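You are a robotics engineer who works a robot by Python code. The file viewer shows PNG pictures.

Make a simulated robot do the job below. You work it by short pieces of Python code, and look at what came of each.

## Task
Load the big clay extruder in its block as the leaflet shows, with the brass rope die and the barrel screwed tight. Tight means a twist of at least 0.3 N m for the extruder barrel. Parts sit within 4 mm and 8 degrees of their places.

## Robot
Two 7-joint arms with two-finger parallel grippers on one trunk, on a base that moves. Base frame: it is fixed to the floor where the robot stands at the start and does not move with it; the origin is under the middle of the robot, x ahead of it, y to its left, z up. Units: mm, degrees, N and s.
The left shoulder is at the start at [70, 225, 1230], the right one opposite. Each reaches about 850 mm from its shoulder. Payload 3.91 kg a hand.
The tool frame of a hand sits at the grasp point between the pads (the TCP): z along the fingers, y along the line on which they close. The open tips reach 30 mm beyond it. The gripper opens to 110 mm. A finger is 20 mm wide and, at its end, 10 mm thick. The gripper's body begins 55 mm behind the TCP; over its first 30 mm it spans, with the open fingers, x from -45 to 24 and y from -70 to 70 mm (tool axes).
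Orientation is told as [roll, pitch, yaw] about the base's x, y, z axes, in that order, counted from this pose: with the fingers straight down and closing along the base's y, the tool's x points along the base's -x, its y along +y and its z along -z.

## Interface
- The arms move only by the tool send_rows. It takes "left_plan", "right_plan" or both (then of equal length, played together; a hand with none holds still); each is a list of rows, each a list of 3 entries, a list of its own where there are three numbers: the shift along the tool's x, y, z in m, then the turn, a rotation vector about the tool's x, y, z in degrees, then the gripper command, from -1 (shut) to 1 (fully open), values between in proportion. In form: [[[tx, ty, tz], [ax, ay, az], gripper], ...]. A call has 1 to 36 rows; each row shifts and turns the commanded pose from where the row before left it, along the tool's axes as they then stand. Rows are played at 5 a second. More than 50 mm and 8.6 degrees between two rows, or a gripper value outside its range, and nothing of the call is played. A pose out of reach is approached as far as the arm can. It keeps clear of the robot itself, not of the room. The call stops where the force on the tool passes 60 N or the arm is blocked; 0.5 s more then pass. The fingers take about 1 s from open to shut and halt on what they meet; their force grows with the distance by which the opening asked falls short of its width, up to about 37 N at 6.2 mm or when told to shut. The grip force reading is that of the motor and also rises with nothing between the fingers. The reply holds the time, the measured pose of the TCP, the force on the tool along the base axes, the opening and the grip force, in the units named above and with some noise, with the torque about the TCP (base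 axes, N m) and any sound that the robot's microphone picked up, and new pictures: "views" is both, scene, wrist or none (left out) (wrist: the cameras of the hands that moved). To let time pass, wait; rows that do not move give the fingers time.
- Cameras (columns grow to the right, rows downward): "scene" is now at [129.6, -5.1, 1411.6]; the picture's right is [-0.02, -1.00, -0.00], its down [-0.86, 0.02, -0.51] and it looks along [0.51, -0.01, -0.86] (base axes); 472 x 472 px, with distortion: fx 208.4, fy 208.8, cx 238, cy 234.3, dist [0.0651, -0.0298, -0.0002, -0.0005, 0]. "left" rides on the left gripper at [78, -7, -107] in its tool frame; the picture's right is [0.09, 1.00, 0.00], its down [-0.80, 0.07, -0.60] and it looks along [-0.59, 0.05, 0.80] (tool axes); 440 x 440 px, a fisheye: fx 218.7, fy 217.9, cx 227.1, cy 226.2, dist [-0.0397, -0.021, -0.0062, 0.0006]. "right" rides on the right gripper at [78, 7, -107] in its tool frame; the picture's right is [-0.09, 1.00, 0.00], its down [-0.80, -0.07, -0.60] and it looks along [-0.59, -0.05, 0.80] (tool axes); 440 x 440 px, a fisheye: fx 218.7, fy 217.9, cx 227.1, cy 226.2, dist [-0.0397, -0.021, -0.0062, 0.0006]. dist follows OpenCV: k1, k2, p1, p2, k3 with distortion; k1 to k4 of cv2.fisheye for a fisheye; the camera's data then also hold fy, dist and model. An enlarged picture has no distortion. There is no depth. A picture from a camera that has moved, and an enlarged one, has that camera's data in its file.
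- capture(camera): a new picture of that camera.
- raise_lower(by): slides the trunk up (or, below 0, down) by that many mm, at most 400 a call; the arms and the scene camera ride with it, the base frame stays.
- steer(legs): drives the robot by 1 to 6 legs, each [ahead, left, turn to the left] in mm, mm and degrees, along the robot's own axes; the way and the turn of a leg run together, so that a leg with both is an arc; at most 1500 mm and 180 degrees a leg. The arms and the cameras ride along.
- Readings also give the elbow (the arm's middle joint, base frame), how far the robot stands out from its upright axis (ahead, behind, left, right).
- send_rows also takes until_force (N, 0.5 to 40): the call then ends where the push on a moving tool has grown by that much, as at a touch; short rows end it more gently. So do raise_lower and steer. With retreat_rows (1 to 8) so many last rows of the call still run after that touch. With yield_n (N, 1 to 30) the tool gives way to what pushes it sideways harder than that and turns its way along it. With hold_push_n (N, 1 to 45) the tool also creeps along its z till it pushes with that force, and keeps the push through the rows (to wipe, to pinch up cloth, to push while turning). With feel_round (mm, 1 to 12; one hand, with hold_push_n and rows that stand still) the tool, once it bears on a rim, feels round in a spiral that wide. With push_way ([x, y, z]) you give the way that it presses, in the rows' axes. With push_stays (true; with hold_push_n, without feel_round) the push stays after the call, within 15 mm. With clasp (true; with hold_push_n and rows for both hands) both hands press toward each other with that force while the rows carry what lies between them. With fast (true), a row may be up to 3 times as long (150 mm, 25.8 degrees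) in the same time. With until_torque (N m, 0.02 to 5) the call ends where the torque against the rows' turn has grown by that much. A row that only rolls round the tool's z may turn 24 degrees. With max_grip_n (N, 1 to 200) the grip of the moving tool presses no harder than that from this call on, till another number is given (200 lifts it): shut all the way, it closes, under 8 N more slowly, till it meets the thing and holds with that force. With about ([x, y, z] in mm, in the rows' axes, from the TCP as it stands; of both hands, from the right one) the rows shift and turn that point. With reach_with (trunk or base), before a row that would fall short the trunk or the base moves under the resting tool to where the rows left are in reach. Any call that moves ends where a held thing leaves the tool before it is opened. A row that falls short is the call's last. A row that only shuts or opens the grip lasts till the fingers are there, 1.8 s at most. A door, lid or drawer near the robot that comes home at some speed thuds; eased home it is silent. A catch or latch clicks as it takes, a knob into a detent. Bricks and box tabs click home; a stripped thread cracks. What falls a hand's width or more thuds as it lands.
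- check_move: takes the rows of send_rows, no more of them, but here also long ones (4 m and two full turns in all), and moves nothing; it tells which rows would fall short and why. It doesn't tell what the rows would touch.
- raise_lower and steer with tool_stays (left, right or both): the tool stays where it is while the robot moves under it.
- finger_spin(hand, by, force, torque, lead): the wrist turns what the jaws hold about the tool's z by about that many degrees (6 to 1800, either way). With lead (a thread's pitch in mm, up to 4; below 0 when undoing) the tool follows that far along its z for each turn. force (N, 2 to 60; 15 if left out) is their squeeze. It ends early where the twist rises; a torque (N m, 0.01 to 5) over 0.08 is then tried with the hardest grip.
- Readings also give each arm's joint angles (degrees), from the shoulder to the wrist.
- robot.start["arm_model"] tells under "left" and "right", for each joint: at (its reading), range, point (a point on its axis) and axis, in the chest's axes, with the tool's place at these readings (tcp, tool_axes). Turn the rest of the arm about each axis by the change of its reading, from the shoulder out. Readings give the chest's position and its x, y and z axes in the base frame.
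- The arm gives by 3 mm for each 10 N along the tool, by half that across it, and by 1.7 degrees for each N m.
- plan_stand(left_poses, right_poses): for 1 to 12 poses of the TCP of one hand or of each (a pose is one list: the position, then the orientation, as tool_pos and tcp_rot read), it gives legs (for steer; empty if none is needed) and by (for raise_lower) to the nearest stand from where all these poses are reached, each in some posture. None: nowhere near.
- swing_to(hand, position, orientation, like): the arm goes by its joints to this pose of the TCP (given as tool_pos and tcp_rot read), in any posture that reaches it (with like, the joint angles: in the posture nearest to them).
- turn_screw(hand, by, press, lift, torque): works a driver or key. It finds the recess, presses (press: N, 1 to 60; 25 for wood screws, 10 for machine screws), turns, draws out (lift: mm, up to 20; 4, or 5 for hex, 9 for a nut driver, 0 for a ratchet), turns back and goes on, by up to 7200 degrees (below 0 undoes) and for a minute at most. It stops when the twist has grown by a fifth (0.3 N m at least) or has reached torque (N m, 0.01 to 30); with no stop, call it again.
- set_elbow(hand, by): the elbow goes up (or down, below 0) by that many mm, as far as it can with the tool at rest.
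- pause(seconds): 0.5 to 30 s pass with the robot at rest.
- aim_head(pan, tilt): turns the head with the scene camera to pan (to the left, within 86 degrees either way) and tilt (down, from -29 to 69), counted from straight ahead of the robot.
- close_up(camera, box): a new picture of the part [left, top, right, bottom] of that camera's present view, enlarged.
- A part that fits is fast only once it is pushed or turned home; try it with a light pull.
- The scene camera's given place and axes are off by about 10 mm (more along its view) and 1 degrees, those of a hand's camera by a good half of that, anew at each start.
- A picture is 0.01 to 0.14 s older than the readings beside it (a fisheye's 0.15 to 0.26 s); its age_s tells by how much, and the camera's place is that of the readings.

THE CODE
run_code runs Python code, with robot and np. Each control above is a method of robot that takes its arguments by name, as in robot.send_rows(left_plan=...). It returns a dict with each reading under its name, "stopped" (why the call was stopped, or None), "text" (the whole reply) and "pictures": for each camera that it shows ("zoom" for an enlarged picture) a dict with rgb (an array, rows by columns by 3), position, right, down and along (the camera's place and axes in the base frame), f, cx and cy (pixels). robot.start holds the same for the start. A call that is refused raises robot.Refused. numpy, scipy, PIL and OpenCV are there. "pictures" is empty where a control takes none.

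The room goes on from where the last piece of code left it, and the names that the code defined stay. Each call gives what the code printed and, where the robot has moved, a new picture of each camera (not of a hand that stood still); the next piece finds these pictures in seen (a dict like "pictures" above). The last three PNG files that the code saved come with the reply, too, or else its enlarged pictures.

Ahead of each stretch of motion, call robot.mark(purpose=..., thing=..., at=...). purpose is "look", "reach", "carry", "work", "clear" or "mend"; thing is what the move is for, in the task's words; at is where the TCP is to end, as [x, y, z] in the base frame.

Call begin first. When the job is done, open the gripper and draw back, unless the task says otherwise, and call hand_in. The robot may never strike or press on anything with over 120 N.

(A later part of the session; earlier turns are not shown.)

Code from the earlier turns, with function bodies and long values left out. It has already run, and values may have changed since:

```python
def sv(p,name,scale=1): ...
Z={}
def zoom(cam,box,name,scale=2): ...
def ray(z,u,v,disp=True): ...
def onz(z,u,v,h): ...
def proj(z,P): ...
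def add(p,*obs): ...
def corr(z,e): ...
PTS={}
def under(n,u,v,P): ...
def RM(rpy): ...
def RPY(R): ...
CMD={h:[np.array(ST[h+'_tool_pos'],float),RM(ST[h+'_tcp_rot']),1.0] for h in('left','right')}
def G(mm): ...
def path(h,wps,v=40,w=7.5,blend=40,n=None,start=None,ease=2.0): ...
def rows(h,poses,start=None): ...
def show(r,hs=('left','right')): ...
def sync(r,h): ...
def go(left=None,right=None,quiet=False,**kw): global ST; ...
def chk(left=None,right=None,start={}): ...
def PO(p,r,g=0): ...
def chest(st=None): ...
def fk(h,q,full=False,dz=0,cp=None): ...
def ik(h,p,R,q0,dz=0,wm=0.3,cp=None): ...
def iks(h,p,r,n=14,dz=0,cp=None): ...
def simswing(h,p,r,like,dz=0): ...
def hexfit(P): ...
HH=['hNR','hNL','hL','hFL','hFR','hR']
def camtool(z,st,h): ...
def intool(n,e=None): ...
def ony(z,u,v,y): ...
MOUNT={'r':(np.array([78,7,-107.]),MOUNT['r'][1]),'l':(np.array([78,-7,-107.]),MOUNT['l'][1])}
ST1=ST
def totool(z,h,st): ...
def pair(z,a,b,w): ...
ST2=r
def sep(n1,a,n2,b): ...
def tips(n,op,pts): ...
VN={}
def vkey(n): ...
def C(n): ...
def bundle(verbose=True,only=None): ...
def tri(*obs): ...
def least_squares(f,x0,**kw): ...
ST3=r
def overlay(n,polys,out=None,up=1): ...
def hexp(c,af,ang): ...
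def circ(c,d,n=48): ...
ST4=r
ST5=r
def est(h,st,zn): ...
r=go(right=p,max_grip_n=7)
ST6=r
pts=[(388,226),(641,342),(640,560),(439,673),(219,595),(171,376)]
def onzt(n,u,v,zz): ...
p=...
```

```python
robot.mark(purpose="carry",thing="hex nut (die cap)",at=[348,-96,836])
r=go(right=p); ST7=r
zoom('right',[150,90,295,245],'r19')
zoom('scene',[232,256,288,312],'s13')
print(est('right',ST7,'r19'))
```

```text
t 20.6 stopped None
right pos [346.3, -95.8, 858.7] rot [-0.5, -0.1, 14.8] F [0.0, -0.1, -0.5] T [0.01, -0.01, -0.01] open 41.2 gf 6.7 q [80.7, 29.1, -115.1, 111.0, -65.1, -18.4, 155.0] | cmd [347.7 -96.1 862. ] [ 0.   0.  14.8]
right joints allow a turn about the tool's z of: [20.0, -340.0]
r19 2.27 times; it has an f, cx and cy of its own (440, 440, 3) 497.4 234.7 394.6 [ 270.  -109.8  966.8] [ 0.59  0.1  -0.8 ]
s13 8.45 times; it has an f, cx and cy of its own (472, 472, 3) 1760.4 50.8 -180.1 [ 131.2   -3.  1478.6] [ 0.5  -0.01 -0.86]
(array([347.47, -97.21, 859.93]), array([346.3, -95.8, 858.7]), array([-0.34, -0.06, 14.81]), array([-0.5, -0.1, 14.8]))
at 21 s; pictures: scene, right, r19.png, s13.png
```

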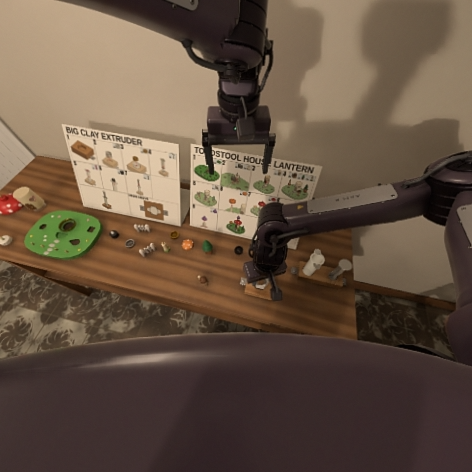

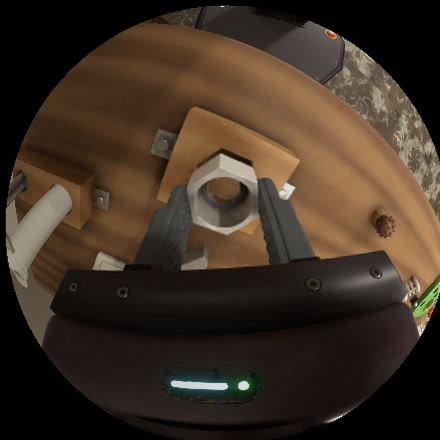

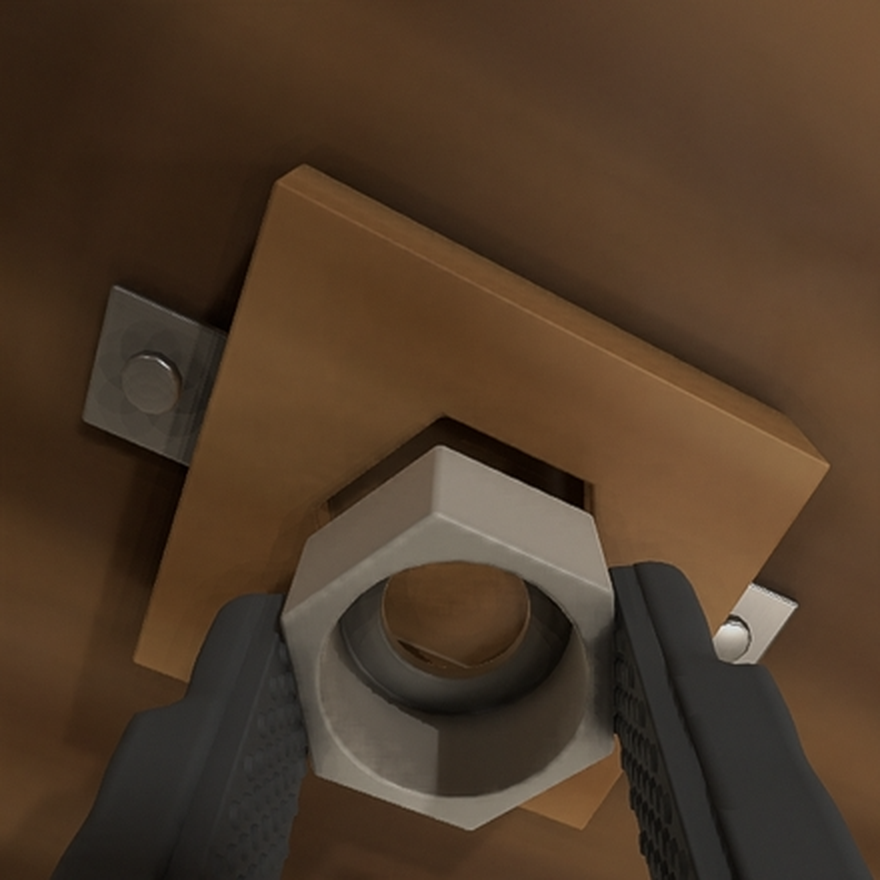

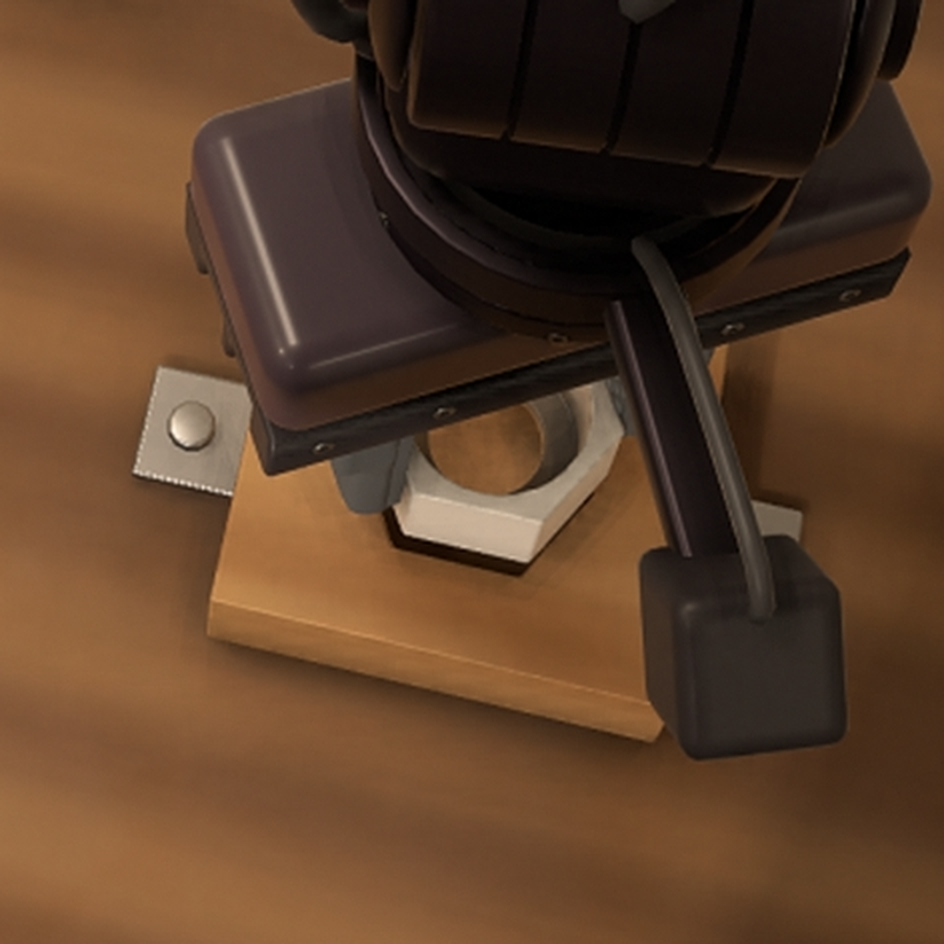

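```python
for p_,u,v in [('bNR',277,181),('bNL',830,465),('bFL',583,830),('bFR',134,660),('hNR',444,414),('hNL',595,484),('hR',325,503),('tabNR',115,286),('tabFR',83,419)]: add(p_,('r19',u,v))
add('sFL',('r17',573,538));add('sFR',('r17',277,112));add('leaf2R',('r17',388,684))
tips('r13',0,[])
bundle(only=['barrel','rod','clay','die','pist','stud'])
print(hexfit([PTS[n] for n in HH]))
def toolpose(n):
    z=corr(Z[n],VN.get(vkey(n),np.zeros(6))); B=np.stack([z['right'],z['down'],z['along']],1); mp,mB=MOUNT[n[0]]
    U,_,Vt=np.linalg.svd(B@mB.T); R=U@Vt
    return z['position']-R@mp,R
tp,tR=toolpose('r19'); print('tool',tp,RPY(tR))
top=[onzt('r19',u,v,17.3) for u,v in [(434,513),(612,599),(613,746),(473,831),(316,774),(283,617)]]; print(hexfit(top))
bot=[onzt('r19',u,v,41.3) for u,v in [(440,445),(594,515),(306,543)]]
for b,k in zip(bot,['hNR','hNL','hR']): print(b,tp+tR@b,PTS[k])
```

```text
cost 138.11831753463093 {'s': array([ 8.42,  4.4 , -3.26,  1.14,  0.58,  0.12]), 'l': array([-1.12, -0.67, 10.88, -0.29,  0.32,  0.19]), 'r': array([ 1.77,  2.33, 14.63,  0.04,  0.11,  0.02])} zt [np.float64(29.317062749407512)]
('l', np.float64(426.4), np.float64(-33.9), np.float64(1208.2)) [ 0.39 -0.56 -0.19  0.03  0.04  0.04]
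('r', np.float64(270.0), np.float64(-109.8), np.float64(966.8)) [ 0.38  0.75 -1.13 -0.04  0.04 -0.06]
('r', np.float64(273.4), np.float64(-495.9), np.float64(1139.8)) [ 0.27  0.33  0.32 -0.09  0.01  0.18]
('r', np.float64(355.4), np.float64(-390.4), np.float64(1093.2)) [-0.49 -0.48  0.98  0.12 -0.07 -0.02]
('r', np.float64(356.9), np.float64(-386.9), np.float64(975.9)) [ 0.27 -0.07 -0.71  0.02  0.03  0.01]
('r', np.float64(453.4), np.float64(-400.9), np.float64(969.8)) [-0.77 -0.02  0.52 -0.01 -0.06 -0.03]
('s', np.float64(129.6), np.float64(-5.1), np.float64(1411.6)) [ 0.15 -0.09  0.17  0.02  0.01 -0.02]
('s', np.float64(130.6), np.float64(-4.7), np.float64(1481.0)) [-0.05  0.09 -0.18  0.01  0.01  0.02]
('s', np.float64(130.8), np.float64(-4.5), np.float64(1480.2)) [-0.02  0.04  0.01 -0.01 -0.01  0.01]
[('nNL', 'l2', array([-7.3,  3.4])), ('nNR', 'r3', array([11.1, -1.4])), ('nR', 'r4', array([-0.7, -6.1])), ('tip', 'r9', array([-0.2,  8.1])), ('tip', 'r10', array([-0.1, -7. ])), ('tip', 'l4', array([2.7, 7.4]))]
barrel [ 385.2 -261.9  903.1]
rod [ 364.2 -339.   903.3]
clay [ 567.8 -316.1  857.8]
die [551.6 216.3 789.2]
pist [556.8 438.4 797.9]
stud [557.6 438.9 807.3]
(array([347.9, -96.3, 804.9]), 'AF', np.float64(43.5), 'corner ang', np.float64(14.6))
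tool [347.38 -96.74 861.32] [-0.35 -0.1  14.89]
(array([ 0. ,  0.1, 17.3]), 'AF', np.float64(41.5), 'corner ang', np.float64(-0.2))
[24.56  0.11 41.3 ] [ 323.75 -103.16  819.98] [ 323.69 -102.88  805.17]
[12.76 21.05 41.3 ] [329.78 -79.9  819.87] [330.25 -78.2  804.81]
[ 12.19 -20.82  41.3 ] [ 341.09 -120.22  820.13] [ 341.28 -120.12  804.44]
at 21 s; pictures: none, as the robot has not moved
```

```python
CMD['right'][0]=np.array([347.3,-96.7,860.6]); CMD['right'][1]=RM([-0.4,-0.1,14.85])
Rt=RM([0,0,14.7])
p=[(np.array([347.9,-96.2,z]),Rt,-1.0) for z in (857,853,850,848,846,844,842,840,838,836,834,832.5)]
r=go(right=p,until_force=3); ST8=r
z=zoom('right',[150,100,295,255],'r20'); print(est('right',r,'r20'))
```

```text
t 22.7 stopped stopped in row 8 (right hand): the force on the tool changed by as much as was asked; the commanded pose now lies on the row's line, as far along as the tool got
right pos [348.1, -96.6, 842.5] rot [0.0, -0.3, 15.0] F [0.4, -1.1, -0.6] T [-0.08, 0.0, -0.01] open 41.2 gf 6.2 q [78.7, 28.3, -116.7, 108.0, -61.9, -19.4, 152.4] | cmd [348.1 -96.6 842.5] [ 0.  -0.3 15. ]
right joints allow a turn about the tool's z of: [20.0, -340.0]
stopped in row 8 (right hand): the force on the tool changed by as much as was asked; the commanded pose now lies on the row's line, as far along as the tool got
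r20 2.36 times; it has an f, cx and cy of its own (440, 440, 3) 516.5 234.7 367.6 [ 270.7 -109.   949.3] [ 0.59  0.1  -0.8 ]
(array([348.05, -95.41, 842.46]), array([348.1, -96.6, 842.5]), array([ 0.15, -0.13, 14.87]), array([ 0. , -0.3, 15. ]))
at 23 s; pictures: scene, right, r20.png
```

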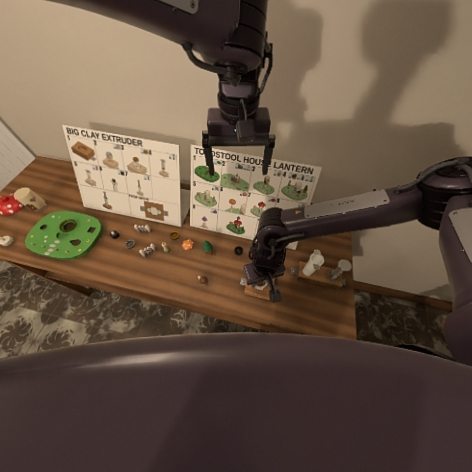

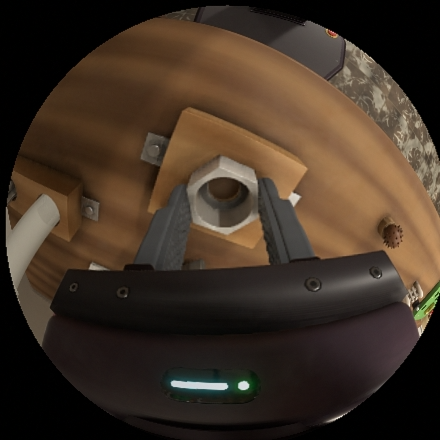

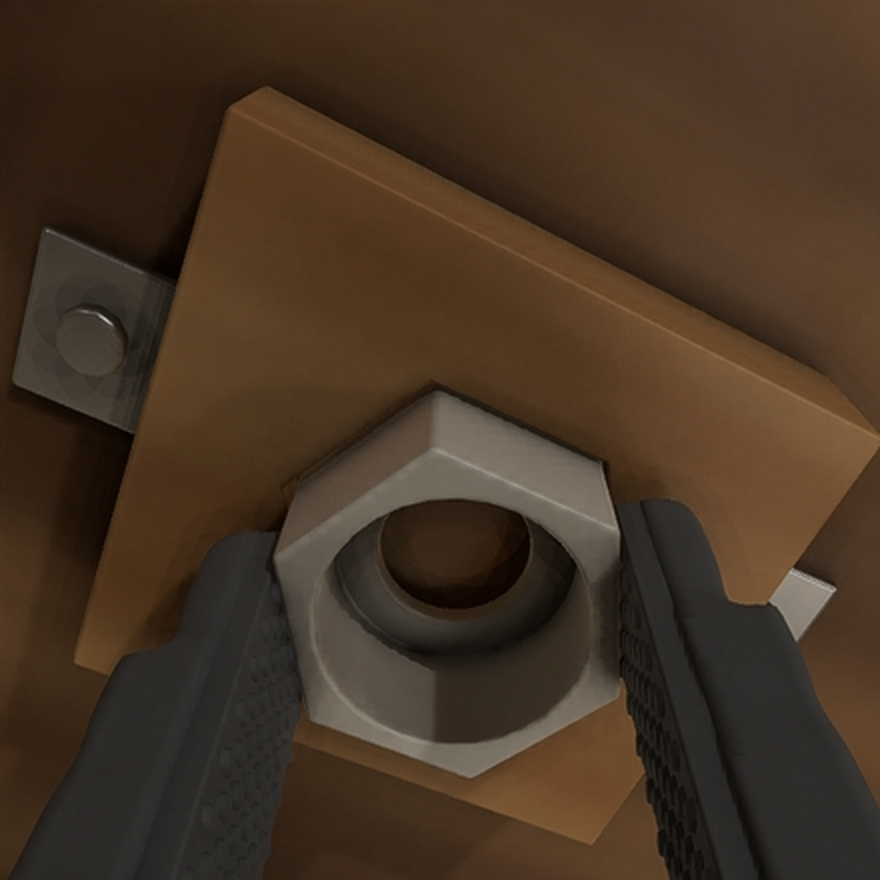

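```python
for p_,u,v in [('bNR',229,107),('bNL',881,438),('bFL',593,844),('bFR',75,662),('hNR',434,380),('hNL',608,461),('hR',284,486),('tabNR',46,229),('tabFR',12,382)]: add(p_,('r20',u,v))
bundle(verbose=False)
tp,tR=toolpose('r20'); print('tool',tp,RPY(tR),hexfit([PTS[n] for n in HH]))
for zz in (16,17.3,18.5):
    top=[onzt('r20',u,v,zz) for u,v in [(434,445),(619,534),(620,693),(473,779),(311,720),(274,556)]]; print(hexfit(top), tp+tR@np.mean(top,0))
print(under('r20',437,390,tp+tR@onzt('r20',434,445,17.3)))
```

```text
tool [348.37 -95.66 841.65] [ 0.15 -0.13 14.9 ] (array([347.6, -96.2, 805.5]), 'AF', np.float64(43.5), 'corner ang', np.float64(14.6))
(array([ 0.9,  0.3, 16. ]), 'AF', np.float64(41.4), 'corner ang', np.float64(-0.2)) [347.49 -95.58 825.65]
(array([ 0.1,  0.2, 17.3]), 'AF', np.float64(41.9), 'corner ang', np.float64(-0.2)) [348.25 -95.46 824.35]
(array([-0.6,  0.1, 18.5]), 'AF', np.float64(42.3), 'corner ang', np.float64(-0.2)) [348.96 -95.34 823.15]
[ 324.69 -101.9   805.24]
at 23 s; pictures: none, as the robot has not moved
```

```python
p0=CMD['right'][0].copy(); Rt=CMD['right'][1]
p=[(p0+[-0.6,-0.7,-d],Rt,-1.0) for d in (0.5,2,3.5,5,6.5,8)]
r=go(right=p,until_force=4); ST9=r
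z=zoom('right',[150,100,295,255],'r21'); print(est('right',r,'r21'))
```

```text
t 24.3 stopped stopped in row 6 (right hand): the force on the tool changed by as much as was asked; the commanded pose now lies on the row's line, as far along as the tool got
right pos [347.2, -96.9, 837.4] rot [0.1, -0.3, 15.0] F [0.0, -0.3, 0.1] T [0.0, -0.01, 0.02] open 41.2 gf 6.8 q [78.2, 28.4, -116.9, 107.6, -61.3, -19.8, 151.8] | cmd [347.2 -96.9 837.4] [ 0.1 -0.3 15. ]
right joints allow a turn about the tool's z of: [30.0, -340.0]
stopped in row 6 (right hand): the force on the tool changed by as much as was asked; the commanded pose now lies on the row's line, as far along as the tool got
r21 2.36 times; it has an f, cx and cy of its own (440, 440, 3) 516.5 234.7 367.6 [ 269.  -108.9  943.5] [ 0.59  0.1  -0.8 ]
(array([346.21, -95.26, 836.57]), array([347.2, -96.9, 837.4]), array([ 0.2 , -0.07, 14.86]), array([ 0.1, -0.3, 15. ]))
at 24 s; pictures: scene, right, r21.png
```

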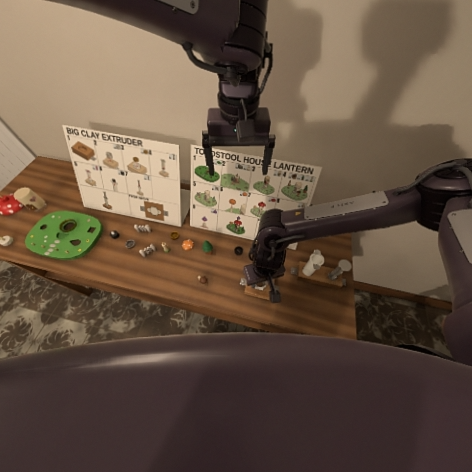

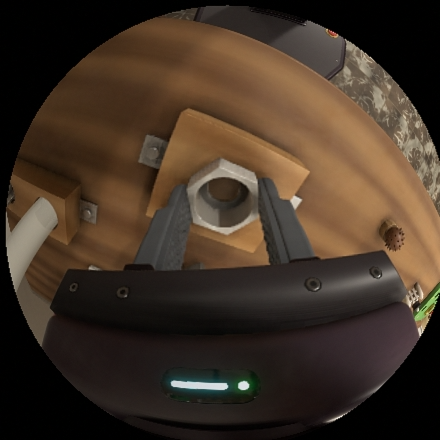

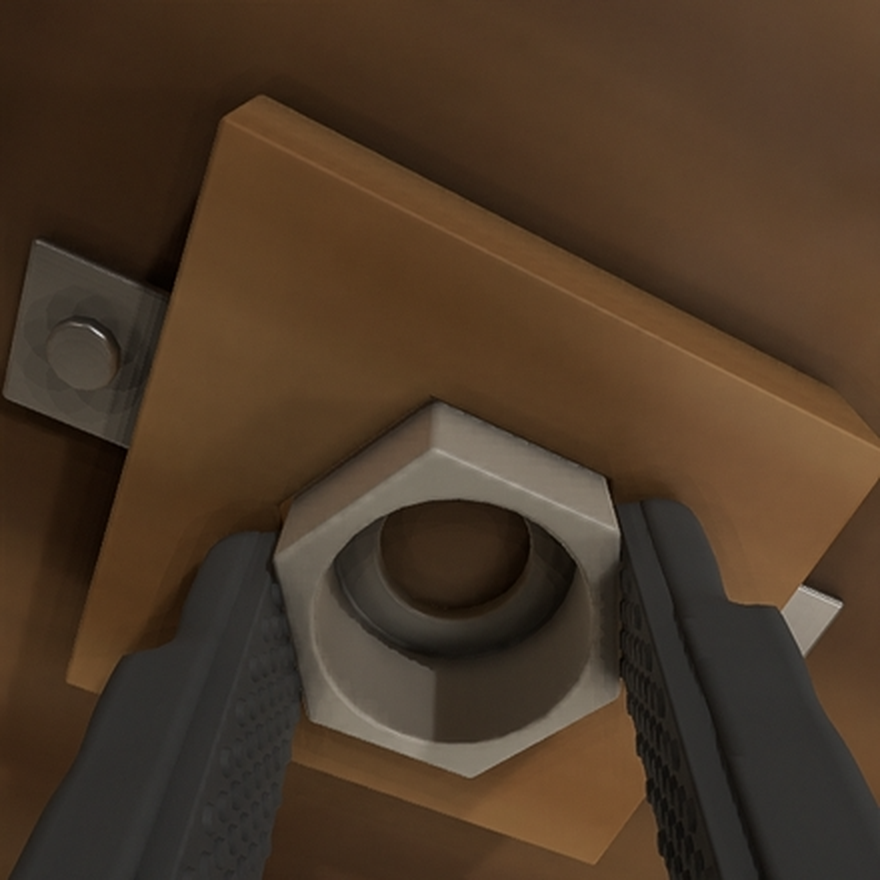

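```python
robot.mark(purpose="clear",thing="hex nut (die cap)",at=[348,-100,900])
p0=CMD['right'][0].copy(); Rt=CMD['right'][1]
r=go(right=[(p0+[0,0,0.5],Rt,G(54)),(p0+[0,0,0.5],Rt,G(54))],quiet=True); print(r['right_opening'])
robot.mark(purpose="reach",thing="extruder barrel",at=[385,-262,975])
p=path('right',[([348,-97,885],[0,0,15],G(56)),([358,-140,965],[0,0,65],G(62)),([385,-262,975],[0,0,164],G(64))],v=40,w=8.3,blend=30,ease=2)
print(len(p))
r=go(right=p); ST10=r
zoom('scene',[232,256,288,312],'s14')
zoom('right',[160,110,290,250],'r22')
```

```text
53.4
22
t 30.2 stopped None
right pos [387.2, -261.2, 974.3] rot [0.0, -0.3, 163.9] F [0.2, 0.8, 0.4] T [0.05, 0.03, 0.03] open 64.4 gf 0.0 q [110.2, 59.7, -127.2, 121.3, -68.1, -1.3, -15.9] | cmd [ 385. -262.  975.] [  0.   0. 164.]
right joints allow a turn about the tool's z of: [190.0, -160.0]
s14 8.45 times; it has an f, cx and cy of its own (472, 472, 3) 1760.4 50.8 -180.1 [ 130.8   -4.1 1484.3] [ 0.5  -0.01 -0.86]
r22 2.71 times; it has an f, cx and cy of its own (440, 440, 3) 592.9 227.2 372.4 [ 458.1 -290.  1080.5] [-0.56  0.21 -0.8 ]
at 30 s; pictures: scene, right, s14.png, r22.png
```

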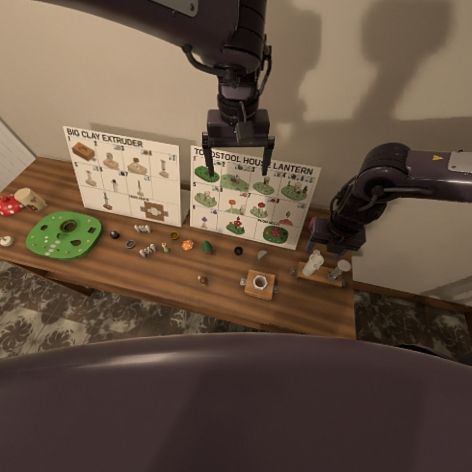

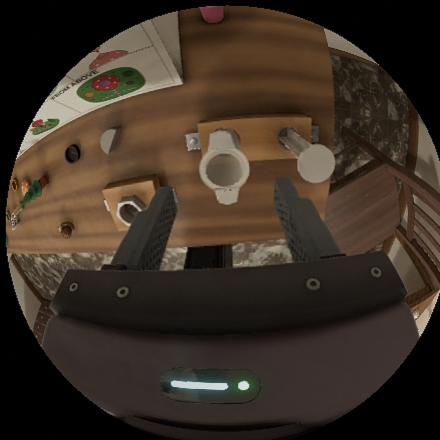

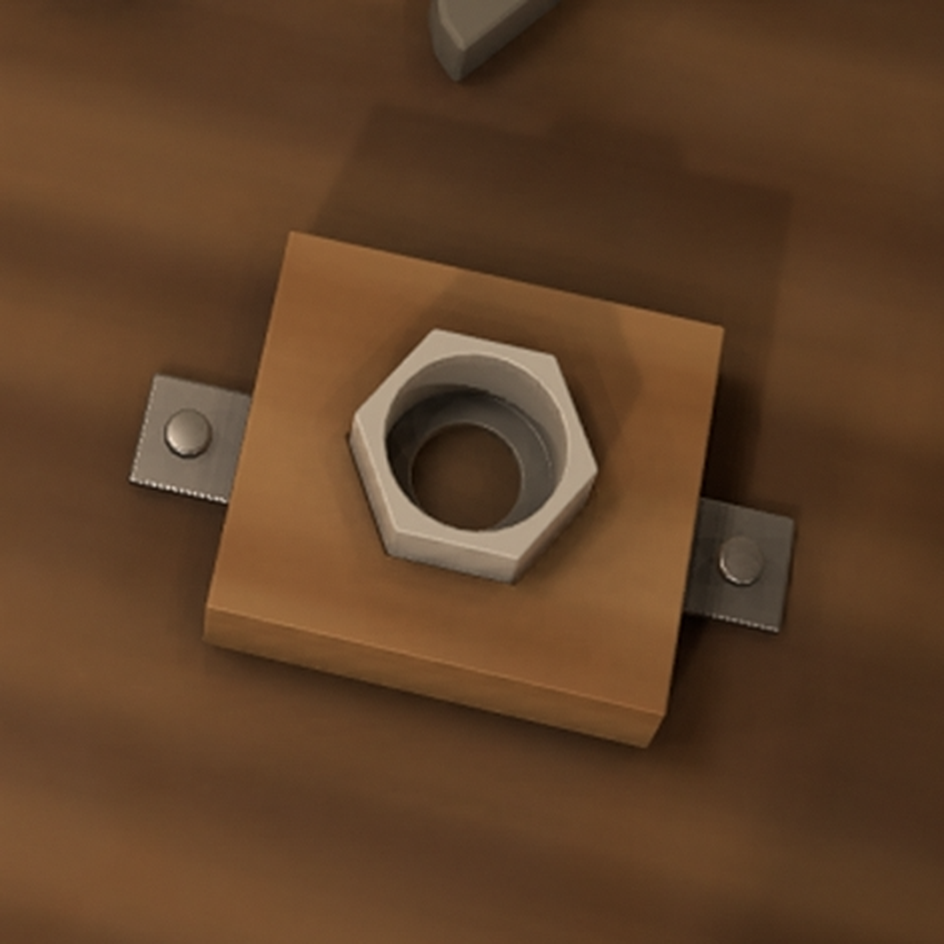

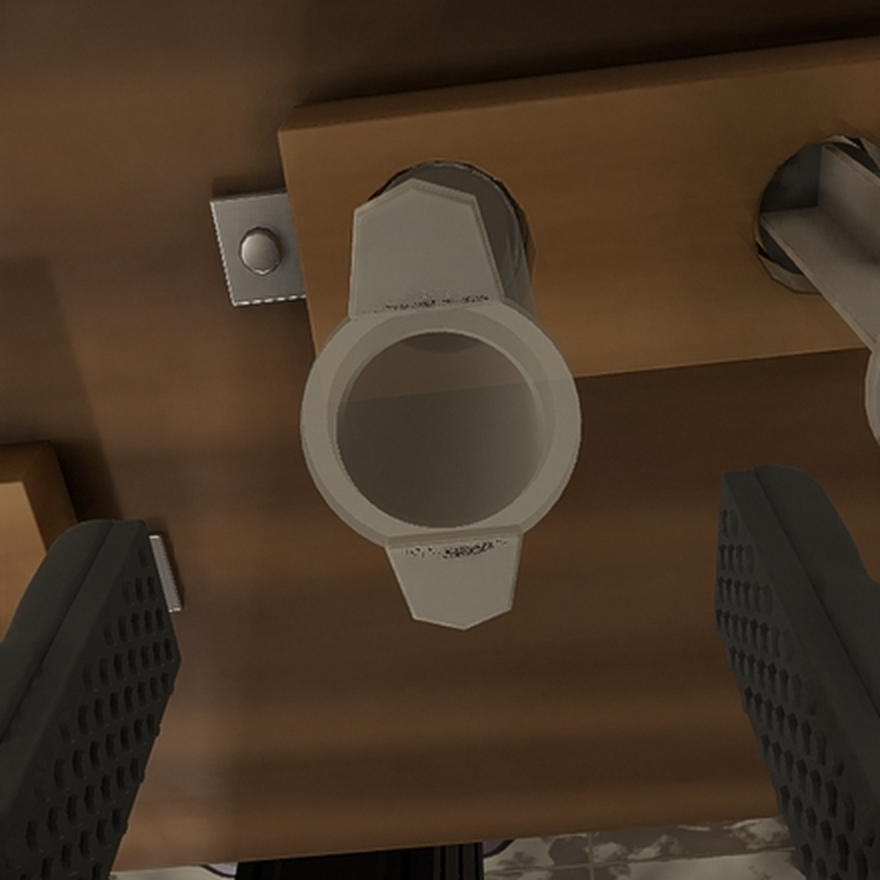

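```python
zoom('right',[100,170,165,230],'r23')
zoom('right',[255,105,345,195],'r24')
zoom('left',[310,140,335,170],'l7')
```

```text
r23 5.02 times; it has an f, cx and cy of its own (440, 440, 3) 1097.9 761.4 377.7 [ 458.1 -290.  1080.5] [-0.56  0.21 -0.8 ]
r24 3.36 times; it has an f, cx and cy of its own (440, 440, 3) 734.7 -92.7 546.5 [ 458.1 -290.  1080.5] [-0.56  0.21 -0.8 ]
l7 7.51 times; it has an f, cx and cy of its own (440, 440, 3) 1641.4 -601.1 836.9 [ 425.2  -33.9 1277.1] [ 0.59  0.05 -0.8 ]
at 30 s; pictures: r23.png, r24.png, l7.png
```

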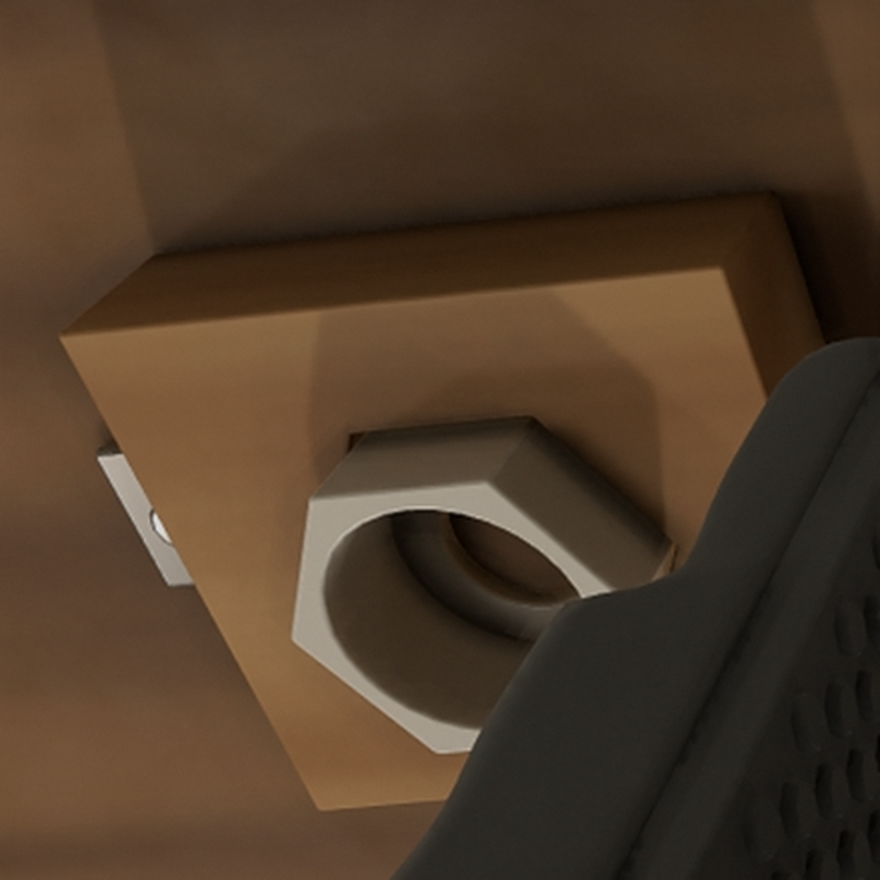

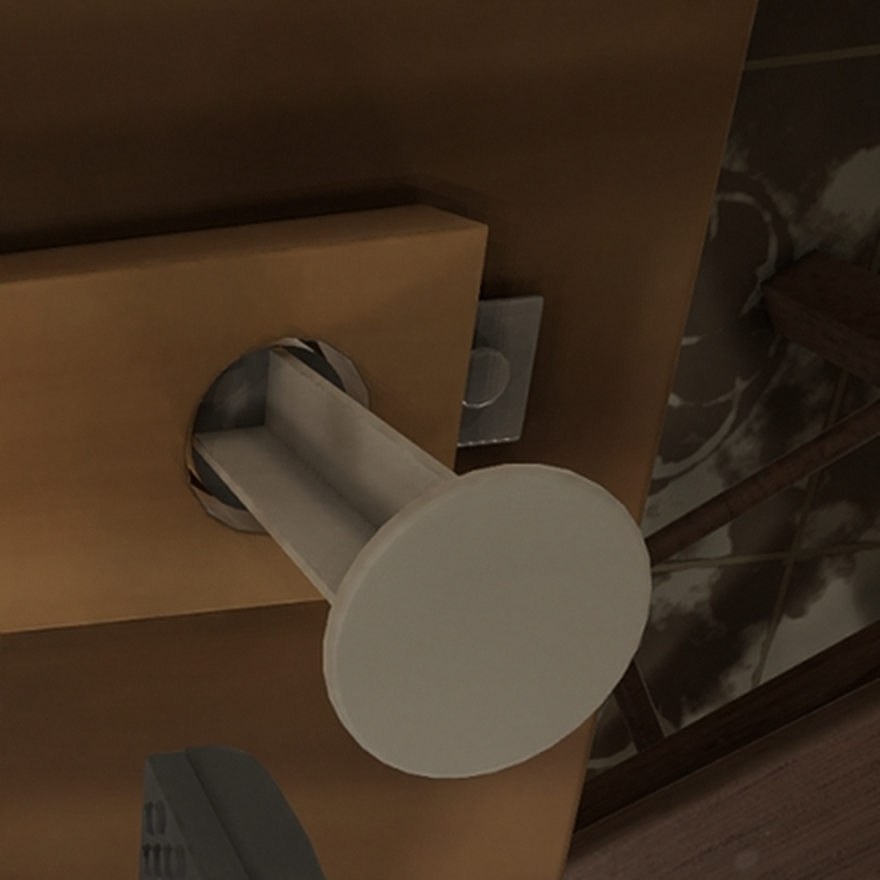

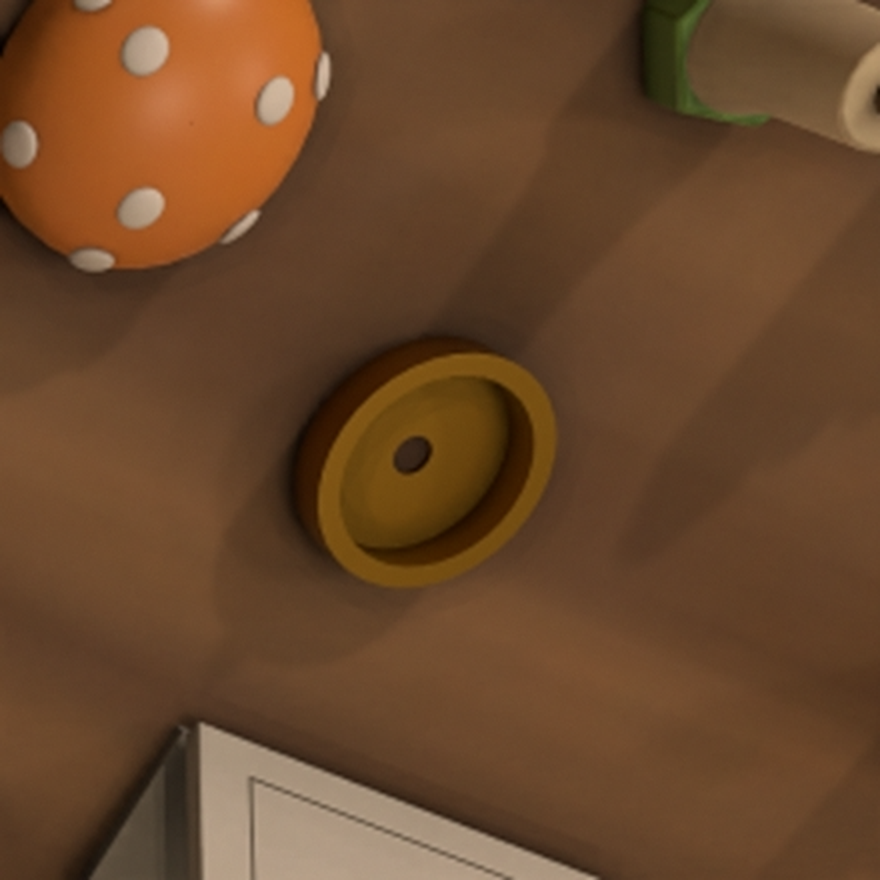

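```python
add('sFL',('r22',279,130));add('barrel',('r22',441,429))
for p_,u,v in [('bFL',60,336),('bFR',723,267),('bNL',320,810),('mFL',310,498),('mFR',488,481),('mL',291,638),('mNL',439,754)]: add(p_,('r23',u,v))
for p_,u,v in [('sFR',487,226),('stabF',543,297),('stabN',519,440),('rod',496,621)]: add(p_,('r24',u,v))
for p_,u,v in [('bFL',291,231),('bFR',724,327),('bNR',664,713),('bNL',207,604),('mFL',434,329),('mFR',555,353),('mL',352,415),('mNL',393,531)]: add(p_,('s14',u,v))
add('die',('l7',438,470));add('diehole',('l7',412,454));add('leaf1R',('l7',201,722))
bundle(only=['barrel','rod','clay','die','diehole','pist','stud','mFL','mFR','mL','mNL','leaf1R'])
print(hexfit([PTS[n] for n in HH]))
print(hexfit([onz(C('s14'),u,v,817.3) for u,v in [(434,329),(555,353),(598,467),(517,558),(393,531),(352,415)]]))
print('cap',[onz(C('l7'),u,v,790).round(0) for u,v in[(120,270),(240,235),(322,80),(0,195)]],'stem',onz(C('l7'),650,95,783),onz(C('l7'),690,118,783))
ST=ST10
qL=simswing('left',[545,216,905],[0,0,5],[95,32,-112,75,-65,5,135])
```

```text
cost 169.78477682655728 {'s': array([ 9.62,  1.12, -3.46,  0.83,  0.47,  0.11]), 'l': array([-1.44, -0.07, 11.23,  0.01,  0.43,  0.2 ]), 'r': array([ 1.17,  3.13, 15.  ,  0.43,  0.31,  0.11])} zt [np.float64(29.586720088964487)]
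('l', np.float64(425.2), np.float64(-33.9), np.float64(1277.1)) [-0.15 -0.08  0.    0.02 -0.03 -0.01]
('l', np.float64(426.4), np.float64(-33.9), np.float64(1208.2)) [ 0.25 -0.19 -0.05  0.01  0.06  0.04]
('r', np.float64(270.0), np.float64(-109.8), np.float64(966.8)) [ 0.55  0.87 -2.26 -0.04  0.03 -0.05]
('r', np.float64(270.7), np.float64(-109.0), np.float64(949.3)) [-0.26 -0.44  0.36  0.    0.01 -0.02]
('r', np.float64(273.4), np.float64(-495.9), np.float64(1139.8)) [-0.01  0.72  0.91 -0.14 -0.04  0.15]
('r', np.float64(355.4), np.float64(-390.4), np.float64(1093.2)) [-0.86 -0.42  1.37  0.06 -0.03 -0.01]
('r', np.float64(356.9), np.float64(-386.9), np.float64(975.9)) [ 0.51 -0.32 -0.72  0.02  0.03  0.04]
('r', np.float64(453.4), np.float64(-400.9), np.float64(969.8)) [-0.52 -0.31  0.8  -0.   -0.07 -0.03]
('r', np.float64(458.1), np.float64(-290.0), np.float64(1080.5)) [-0.49  1.66 -0.38  0.05 -0.01  0.04]
('s', np.float64(129.6), np.float64(-5.1), np.float64(1411.6)) [ 0.14 -0.06  0.19  0.    0.01 -0.01]
('s', np.float64(130.6), np.float64(-4.7), np.float64(1481.0)) [-0.04  0.03 -0.22  0.02  0.02  0.01]
('s', np.float64(130.8), np.float64(-4.5), np.float64(1480.2)) [-0.04  0.06  0.02 -0.01 -0.01  0.02]
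('s', np.float64(130.8), np.float64(-4.1), np.float64(1484.3)) [ 0.03 -0.02  0.    0.    0.   -0.01]
[('nNL', 'l2', array([-6.9,  3.4])), ('hR', 'r19', array([-6.5,  2.3])), ('rod', 'r24', array([-3.5,  5.2])), ('nNR', 'r3', array([11.3, -1.3])), ('nR', 'r4', array([-0.4, -6.2])), ('rod', 's2', array([5.6, 0.1])), ('tip', 'r8', array([2.5, 6.3])), ('tip', 'r9', array([-0.2,  7.2])), ('tip', 'r10', array([ 0.4, -7.1])), ('tip', 'l4', array([2.3, 7.4]))]
barrel [ 385.1 -261.8  903.2]
rod [ 364.5 -339.7  903.3]
clay [ 567.6 -315.9  856.6]
die [550.6 216.7 789. ]
diehole [551.1 216.4 781.2]
pist [555.  438.  798.7]
stud [555.9 438.5 808.2]
mFL [369.9 -89.4 820.4]
mFR [ 363.8 -112.9  821.1]
mL [352.9 -72.1 819.8]
mNL [329.5 -78.6 820. ]
leaf1R [590.9 196.2 786.2]
(array([347.2, -96.2, 805.6]), 'AF', np.float64(43.5), 'corner ang', np.float64(14.6))
(array([347.8, -96. , 817.3]), 'AF', np.float64(42.1), 'corner ang', np.float64(15.4))
cap [array([528., 162., 790.]), array([522., 177., 790.]), array([502., 181., 790.]), array([520., 142., 790.])] stem [501.38 229.37 783.  ] [503.68 236.08 783.  ]
[  87.   33. -112.   75.  -67.    3.  138.] 7.998398806097872e-05
0.0 [ 500.  -25. 1174.] [-0. -0. -0.] elbow [ 266.  177. 1527.] tips [ 500.   40. 1144.] [ 500.  -90. 1144.]
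0.12 [ 517.  -25. 1152.] [-4.  3. 43.] elbow [ 293.  202. 1505.] tips [ 473.   19. 1118.] [ 562.  -75. 1127.]
0.25 [ 535.  -16. 1128.] [-2.  9. 88.] elbow [ 316.  227. 1478.] tips [ 471.  -19. 1097.] [ 601.  -23. 1100.]
0.38 [ 552.    1. 1100.] [  6.  10. 134.] elbow [ 334.  252. 1448.] tips [ 506.  -49. 1077.] [ 600.   40. 1064.]
0.5 [ 566.   28. 1068.] [  12.    3. -180.] elbow [ 346.  277. 1415.] tips [ 567.  -42. 1052.] [ 568.   85. 1025.]
0.62 [ 574.   63. 1031.] [  10.   -5. -134.] elbow [ 352.  302. 1380.] tips [ 623.   14. 1013.] [530. 101. 990.]
0.75 [575. 107. 990.] [  3.  -9. -87.] elbow [ 351.  326. 1346.] tips [642. 106. 964.] [512.  99. 957.]
0.88 [566. 158. 947.] [ -2.  -5. -41.] elbow [ 345.  350. 1312.] tips [609. 205. 915.] [524. 107. 920.]
1.0 [545. 216. 905.] [0. 0. 5.] elbow [ 333.  373. 1281.] tips [539. 281. 875.] [551. 151. 875.]
at 30 s; pictures: none, as the robot has not moved
```

```python
print('floor',[ (PTS[k][2]-under(n,u,v,PTS[k])[2]).round(1) for n,u,v,k in [('r6',447,491,'hNL'),('r6',385,603,'hL'),('r6',414,450,'hNR'),('s1',425,340,'hFL'),('s1',545,365,'hFR'),('l1',437,280,'hNR'),('l1',360,399,'hR')]])
P=onz(C('r16'),390,192,805.7); print('nut h',805.7-under('r16',395,130,P)[2])
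P=onz(C('r16'),585,279,805.7); print('nut h',805.7-under('r16',567,211,P)[2])
P=onzt('r18',388,226,17.3); o,d=ray(intool('r18'),395,129); t=((P[:2]-o[:2])@d[:2])/(d[:2]@d[:2]); print((o+t*d)-P)
print('exposed',PTS['mFR'][2]-under('r23',530,416,PTS['mFR'])[2], PTS['mFL'][2]-under('r23',362,434,PTS['mFL'])[2])
qL=simswing('left',[495,216,955],[0,0,5],[95,32,-112,75,-65,5,135])
```

```text
floor [np.float64(12.6), np.float64(9.1), np.float64(4.4), np.float64(11.9), np.float64(11.6), np.float64(12.7), np.float64(12.9)]
nut h 26.01329081020333
nut h 25.000492556881227
[-0.01  0.07 26.39]
exposed 17.02285173210646 17.004736030307072
[  96.   41. -114.   94.  -69.    3.  147.] 2.3858741930902892e-06
0.0 [ 500.  -25. 1174.] [-0. -0. -0.] elbow [ 266.  177. 1527.] tips [ 500.   40. 1144.] [ 500.  -90. 1144.]
0.12 [ 509.  -15. 1152.] [-3.  3. 45.] elbow [ 289.  207. 1510.] tips [ 464.   29. 1118.] [ 555.  -63. 1125.]
0.25 [ 518.    2. 1128.] [-0.  7. 90.] elbow [ 309.  238. 1487.] tips [ 454.   -2. 1098.] [ 584.   -2. 1099.]
0.38 [ 525.   24. 1103.] [  6.   7. 136.] elbow [ 323.  268. 1462.] tips [ 481.  -27. 1079.] [ 571.   65. 1067.]
0.5 [ 530.   52. 1075.] [   9.    1. -178.] elbow [ 332.  299. 1433.] tips [ 532.  -17. 1056.] [ 528.  111. 1035.]
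0.62 [ 530.   85. 1045.] [   7.   -5. -132.] elbow [ 335.  328. 1404.] tips [ 579.   38. 1024.] [ 483.  124. 1008.]
0.75 [ 525.  124. 1015.] [  1.  -7. -86.] elbow [ 332.  357. 1374.] tips [590. 125. 987.] [461. 116. 984.]
0.88 [513. 168. 984.] [ -2.  -3. -40.] elbow [ 324.  384. 1345.] tips [556. 215. 952.] [472. 116. 957.]
1.0 [495. 216. 955.] [-0. -0.  5.] elbow [ 309.  409. 1319.] tips [489. 281. 925.] [501. 151. 925.]
at 30 s; pictures: none, as the robot has not moved
```

```python
robot.mark(purpose="reach",thing="brass rope die",at=[551,216,815])
r=robot.swing_to(hand='left',position=[495,216,955],orientation=[0,0,5],like=[float(x) for x in qL]); ST=r; sync(r,'left'); show(r,['left']); ST11=r
zoom('left',[150,110,310,250],'l8')
print(est('left',r,'l8'))
```

```text
t 37.5 stopped None
left pos [494.7, 216.6, 955.1] rot [0.0, 0.0, 5.2] F [0.0, -0.5, -0.3] T [0.0, -0.03, -0.01] open 110.0 gf 0.0 q [93.7, 42.6, -110.1, 94.6, -72.1, 1.2, 146.7] | cmd [494.7 216.6 955.1] [0.  0.  5.2]
l8 2.29 times; it has an f, cx and cy of its own (440, 440, 3) 500.0 210.7 351.9 [ 418.   202.1 1062.1] [ 0.58  0.1  -0.8 ]
(array([495.02, 215.73, 955.03]), array([494.7, 216.6, 955.1]), array([-0.07,  0.05,  5.  ]), array([0. , 0. , 5.2]))
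at 37 s; pictures: scene, left, l8.png
```

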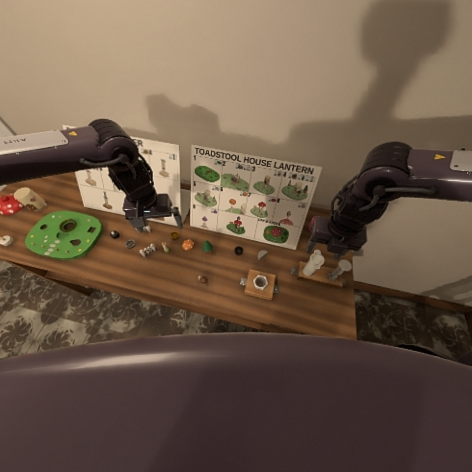

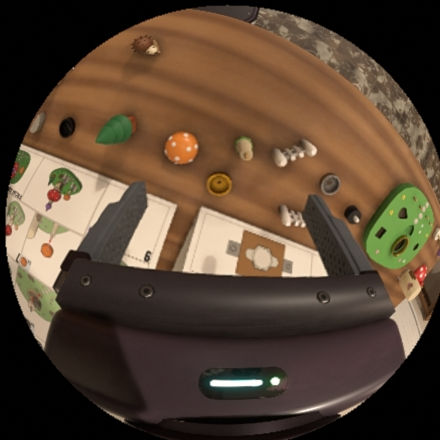

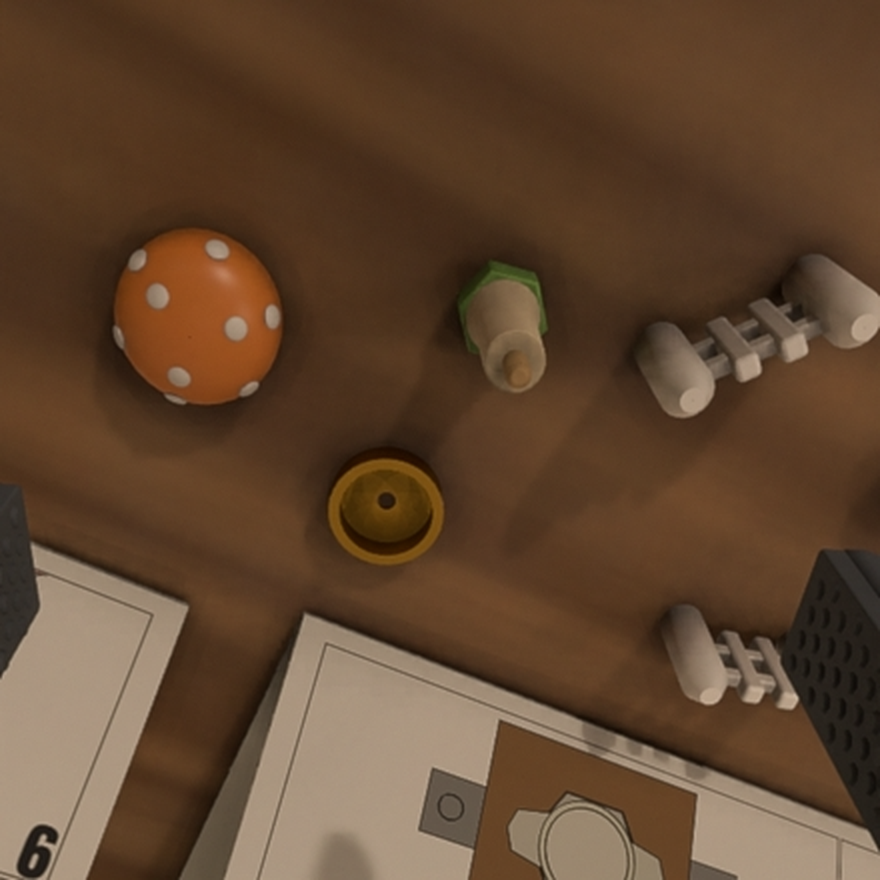

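```python
for p_,u,v in [('die',386,512),('diehole',386,501),('leaf1R',303,613),('lfA',499,720),('lfD',697,795),('f1',864,328),('f2',692,402),('f4',710,697),('stem',520,377)]: add(p_,('l8',u,v))
zoom('left',[199,164,239,204],'l9')
zoom('left',[312,168,376,232],'l10')
bundle(only=['die','diehole','pist','stud','stem','leaf1R'])
```

```text
l9 7.51 times; it has an f, cx and cy of its own (440, 440, 3) 1641.4 283.2 546.6 [ 418.   202.1 1062.1] [ 0.58  0.1  -0.8 ]
l10 4.35 times; it has an f, cx and cy of its own (440, 440, 3) 950.6 -391.7 367.5 [ 418.   202.1 1062.1] [ 0.58  0.1  -0.8 ]
cost 172.07282566566377 {'s': array([ 9.63,  1.  , -3.18,  0.82,  0.48,  0.12]), 'l': array([-1.42, -0.08, 11.24,  0.  ,  0.43,  0.16]), 'r': array([ 1.16,  3.13, 14.99,  0.43,  0.31,  0.11])} zt [np.float64(29.587891829805)]
('l', np.float64(418.0), np.float64(202.1), np.float64(1062.1)) [ 0.11  0.11  0.07 -0.02  0.01 -0.04]
('l', np.float64(425.2), np.float64(-33.9), np.float64(1277.1)) [-0.17 -0.13 -0.    0.03 -0.03 -0.01]
('l', np.float64(426.4), np.float64(-33.9), np.float64(1208.2)) [ 0.2  -0.25 -0.04  0.02  0.06  0.07]
('r', np.float64(270.0), np.float64(-109.8), np.float64(966.8)) [ 0.5   0.9  -2.28 -0.04  0.03 -0.05]
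('r', np.float64(270.7), np.float64(-109.0), np.float64(949.3)) [-0.31 -0.4   0.34 -0.    0.01 -0.02]
('r', np.float64(273.4), np.float64(-495.9), np.float64(1139.8)) [ 0.    0.71  0.9  -0.13 -0.04  0.15]
('r', np.float64(355.4), np.float64(-390.4), np.float64(1093.2)) [-0.86 -0.43  1.36  0.06 -0.03 -0.  ]
('r', np.float64(356.9), np.float64(-386.9), np.float64(975.9)) [ 0.53 -0.32 -0.74  0.02  0.03  0.04]
('r', np.float64(453.4), np.float64(-400.9), np.float64(969.8)) [-0.5  -0.32  0.77 -0.   -0.07 -0.03]
('r', np.float64(458.1), np.float64(-290.0), np.float64(1080.5)) [-0.47  1.68 -0.37  0.05 -0.01  0.04]
('s', np.float64(129.6), np.float64(-5.1), np.float64(1411.6)) [ 0.15 -0.07  0.21  0.    0.01 -0.01]
('s', np.float64(130.6), np.float64(-4.7), np.float64(1481.0)) [-0.05  0.04 -0.23  0.02  0.01  0.01]
('s', np.float64(130.8), np.float64(-4.5), np.float64(1480.2)) [-0.04  0.05  0.01 -0.01 -0.01  0.02]
('s', np.float64(130.8), np.float64(-4.1), np.float64(1484.3)) [ 0.02 -0.01 -0.    0.   -0.   -0.01]
[('nNL', 'l2', array([-6.9,  3.3])), ('nFR', 'l2', array([ 5.1, -0.3])), ('hR', 'r19', array([-6.5,  2.3])), ('rod', 'r24', array([-3.5,  5.2])), ('nNR', 'r3', array([11.3, -1.3])), ('nR', 'r4', array([-0.4, -6.2])), ('rod', 's2', array([5.7, 0.1])), ('tip', 'r8', array([2.6, 6.4])), ('tip', 'r9', array([-0.2,  7.2])), ('tip', 'r10', array([ 0.4, -7.2])), ('tip', 'l4', array([-0.7, -5.5])), ('tip', 'l4', array([2.1, 6.8])), ('tip', 'l5', array([-2.6,  5.4]))]
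die [550.2 215.9 790. ]
diehole [550.7 215.8 781.8]
pist [554.7 437.2 799.2]
stud [555.7 437.8 808.6]
stem [491.7 237.2 835.9]
leaf1R [590.6 196.1 785.9]
at 37 s; pictures: l9.png, l10.png
```

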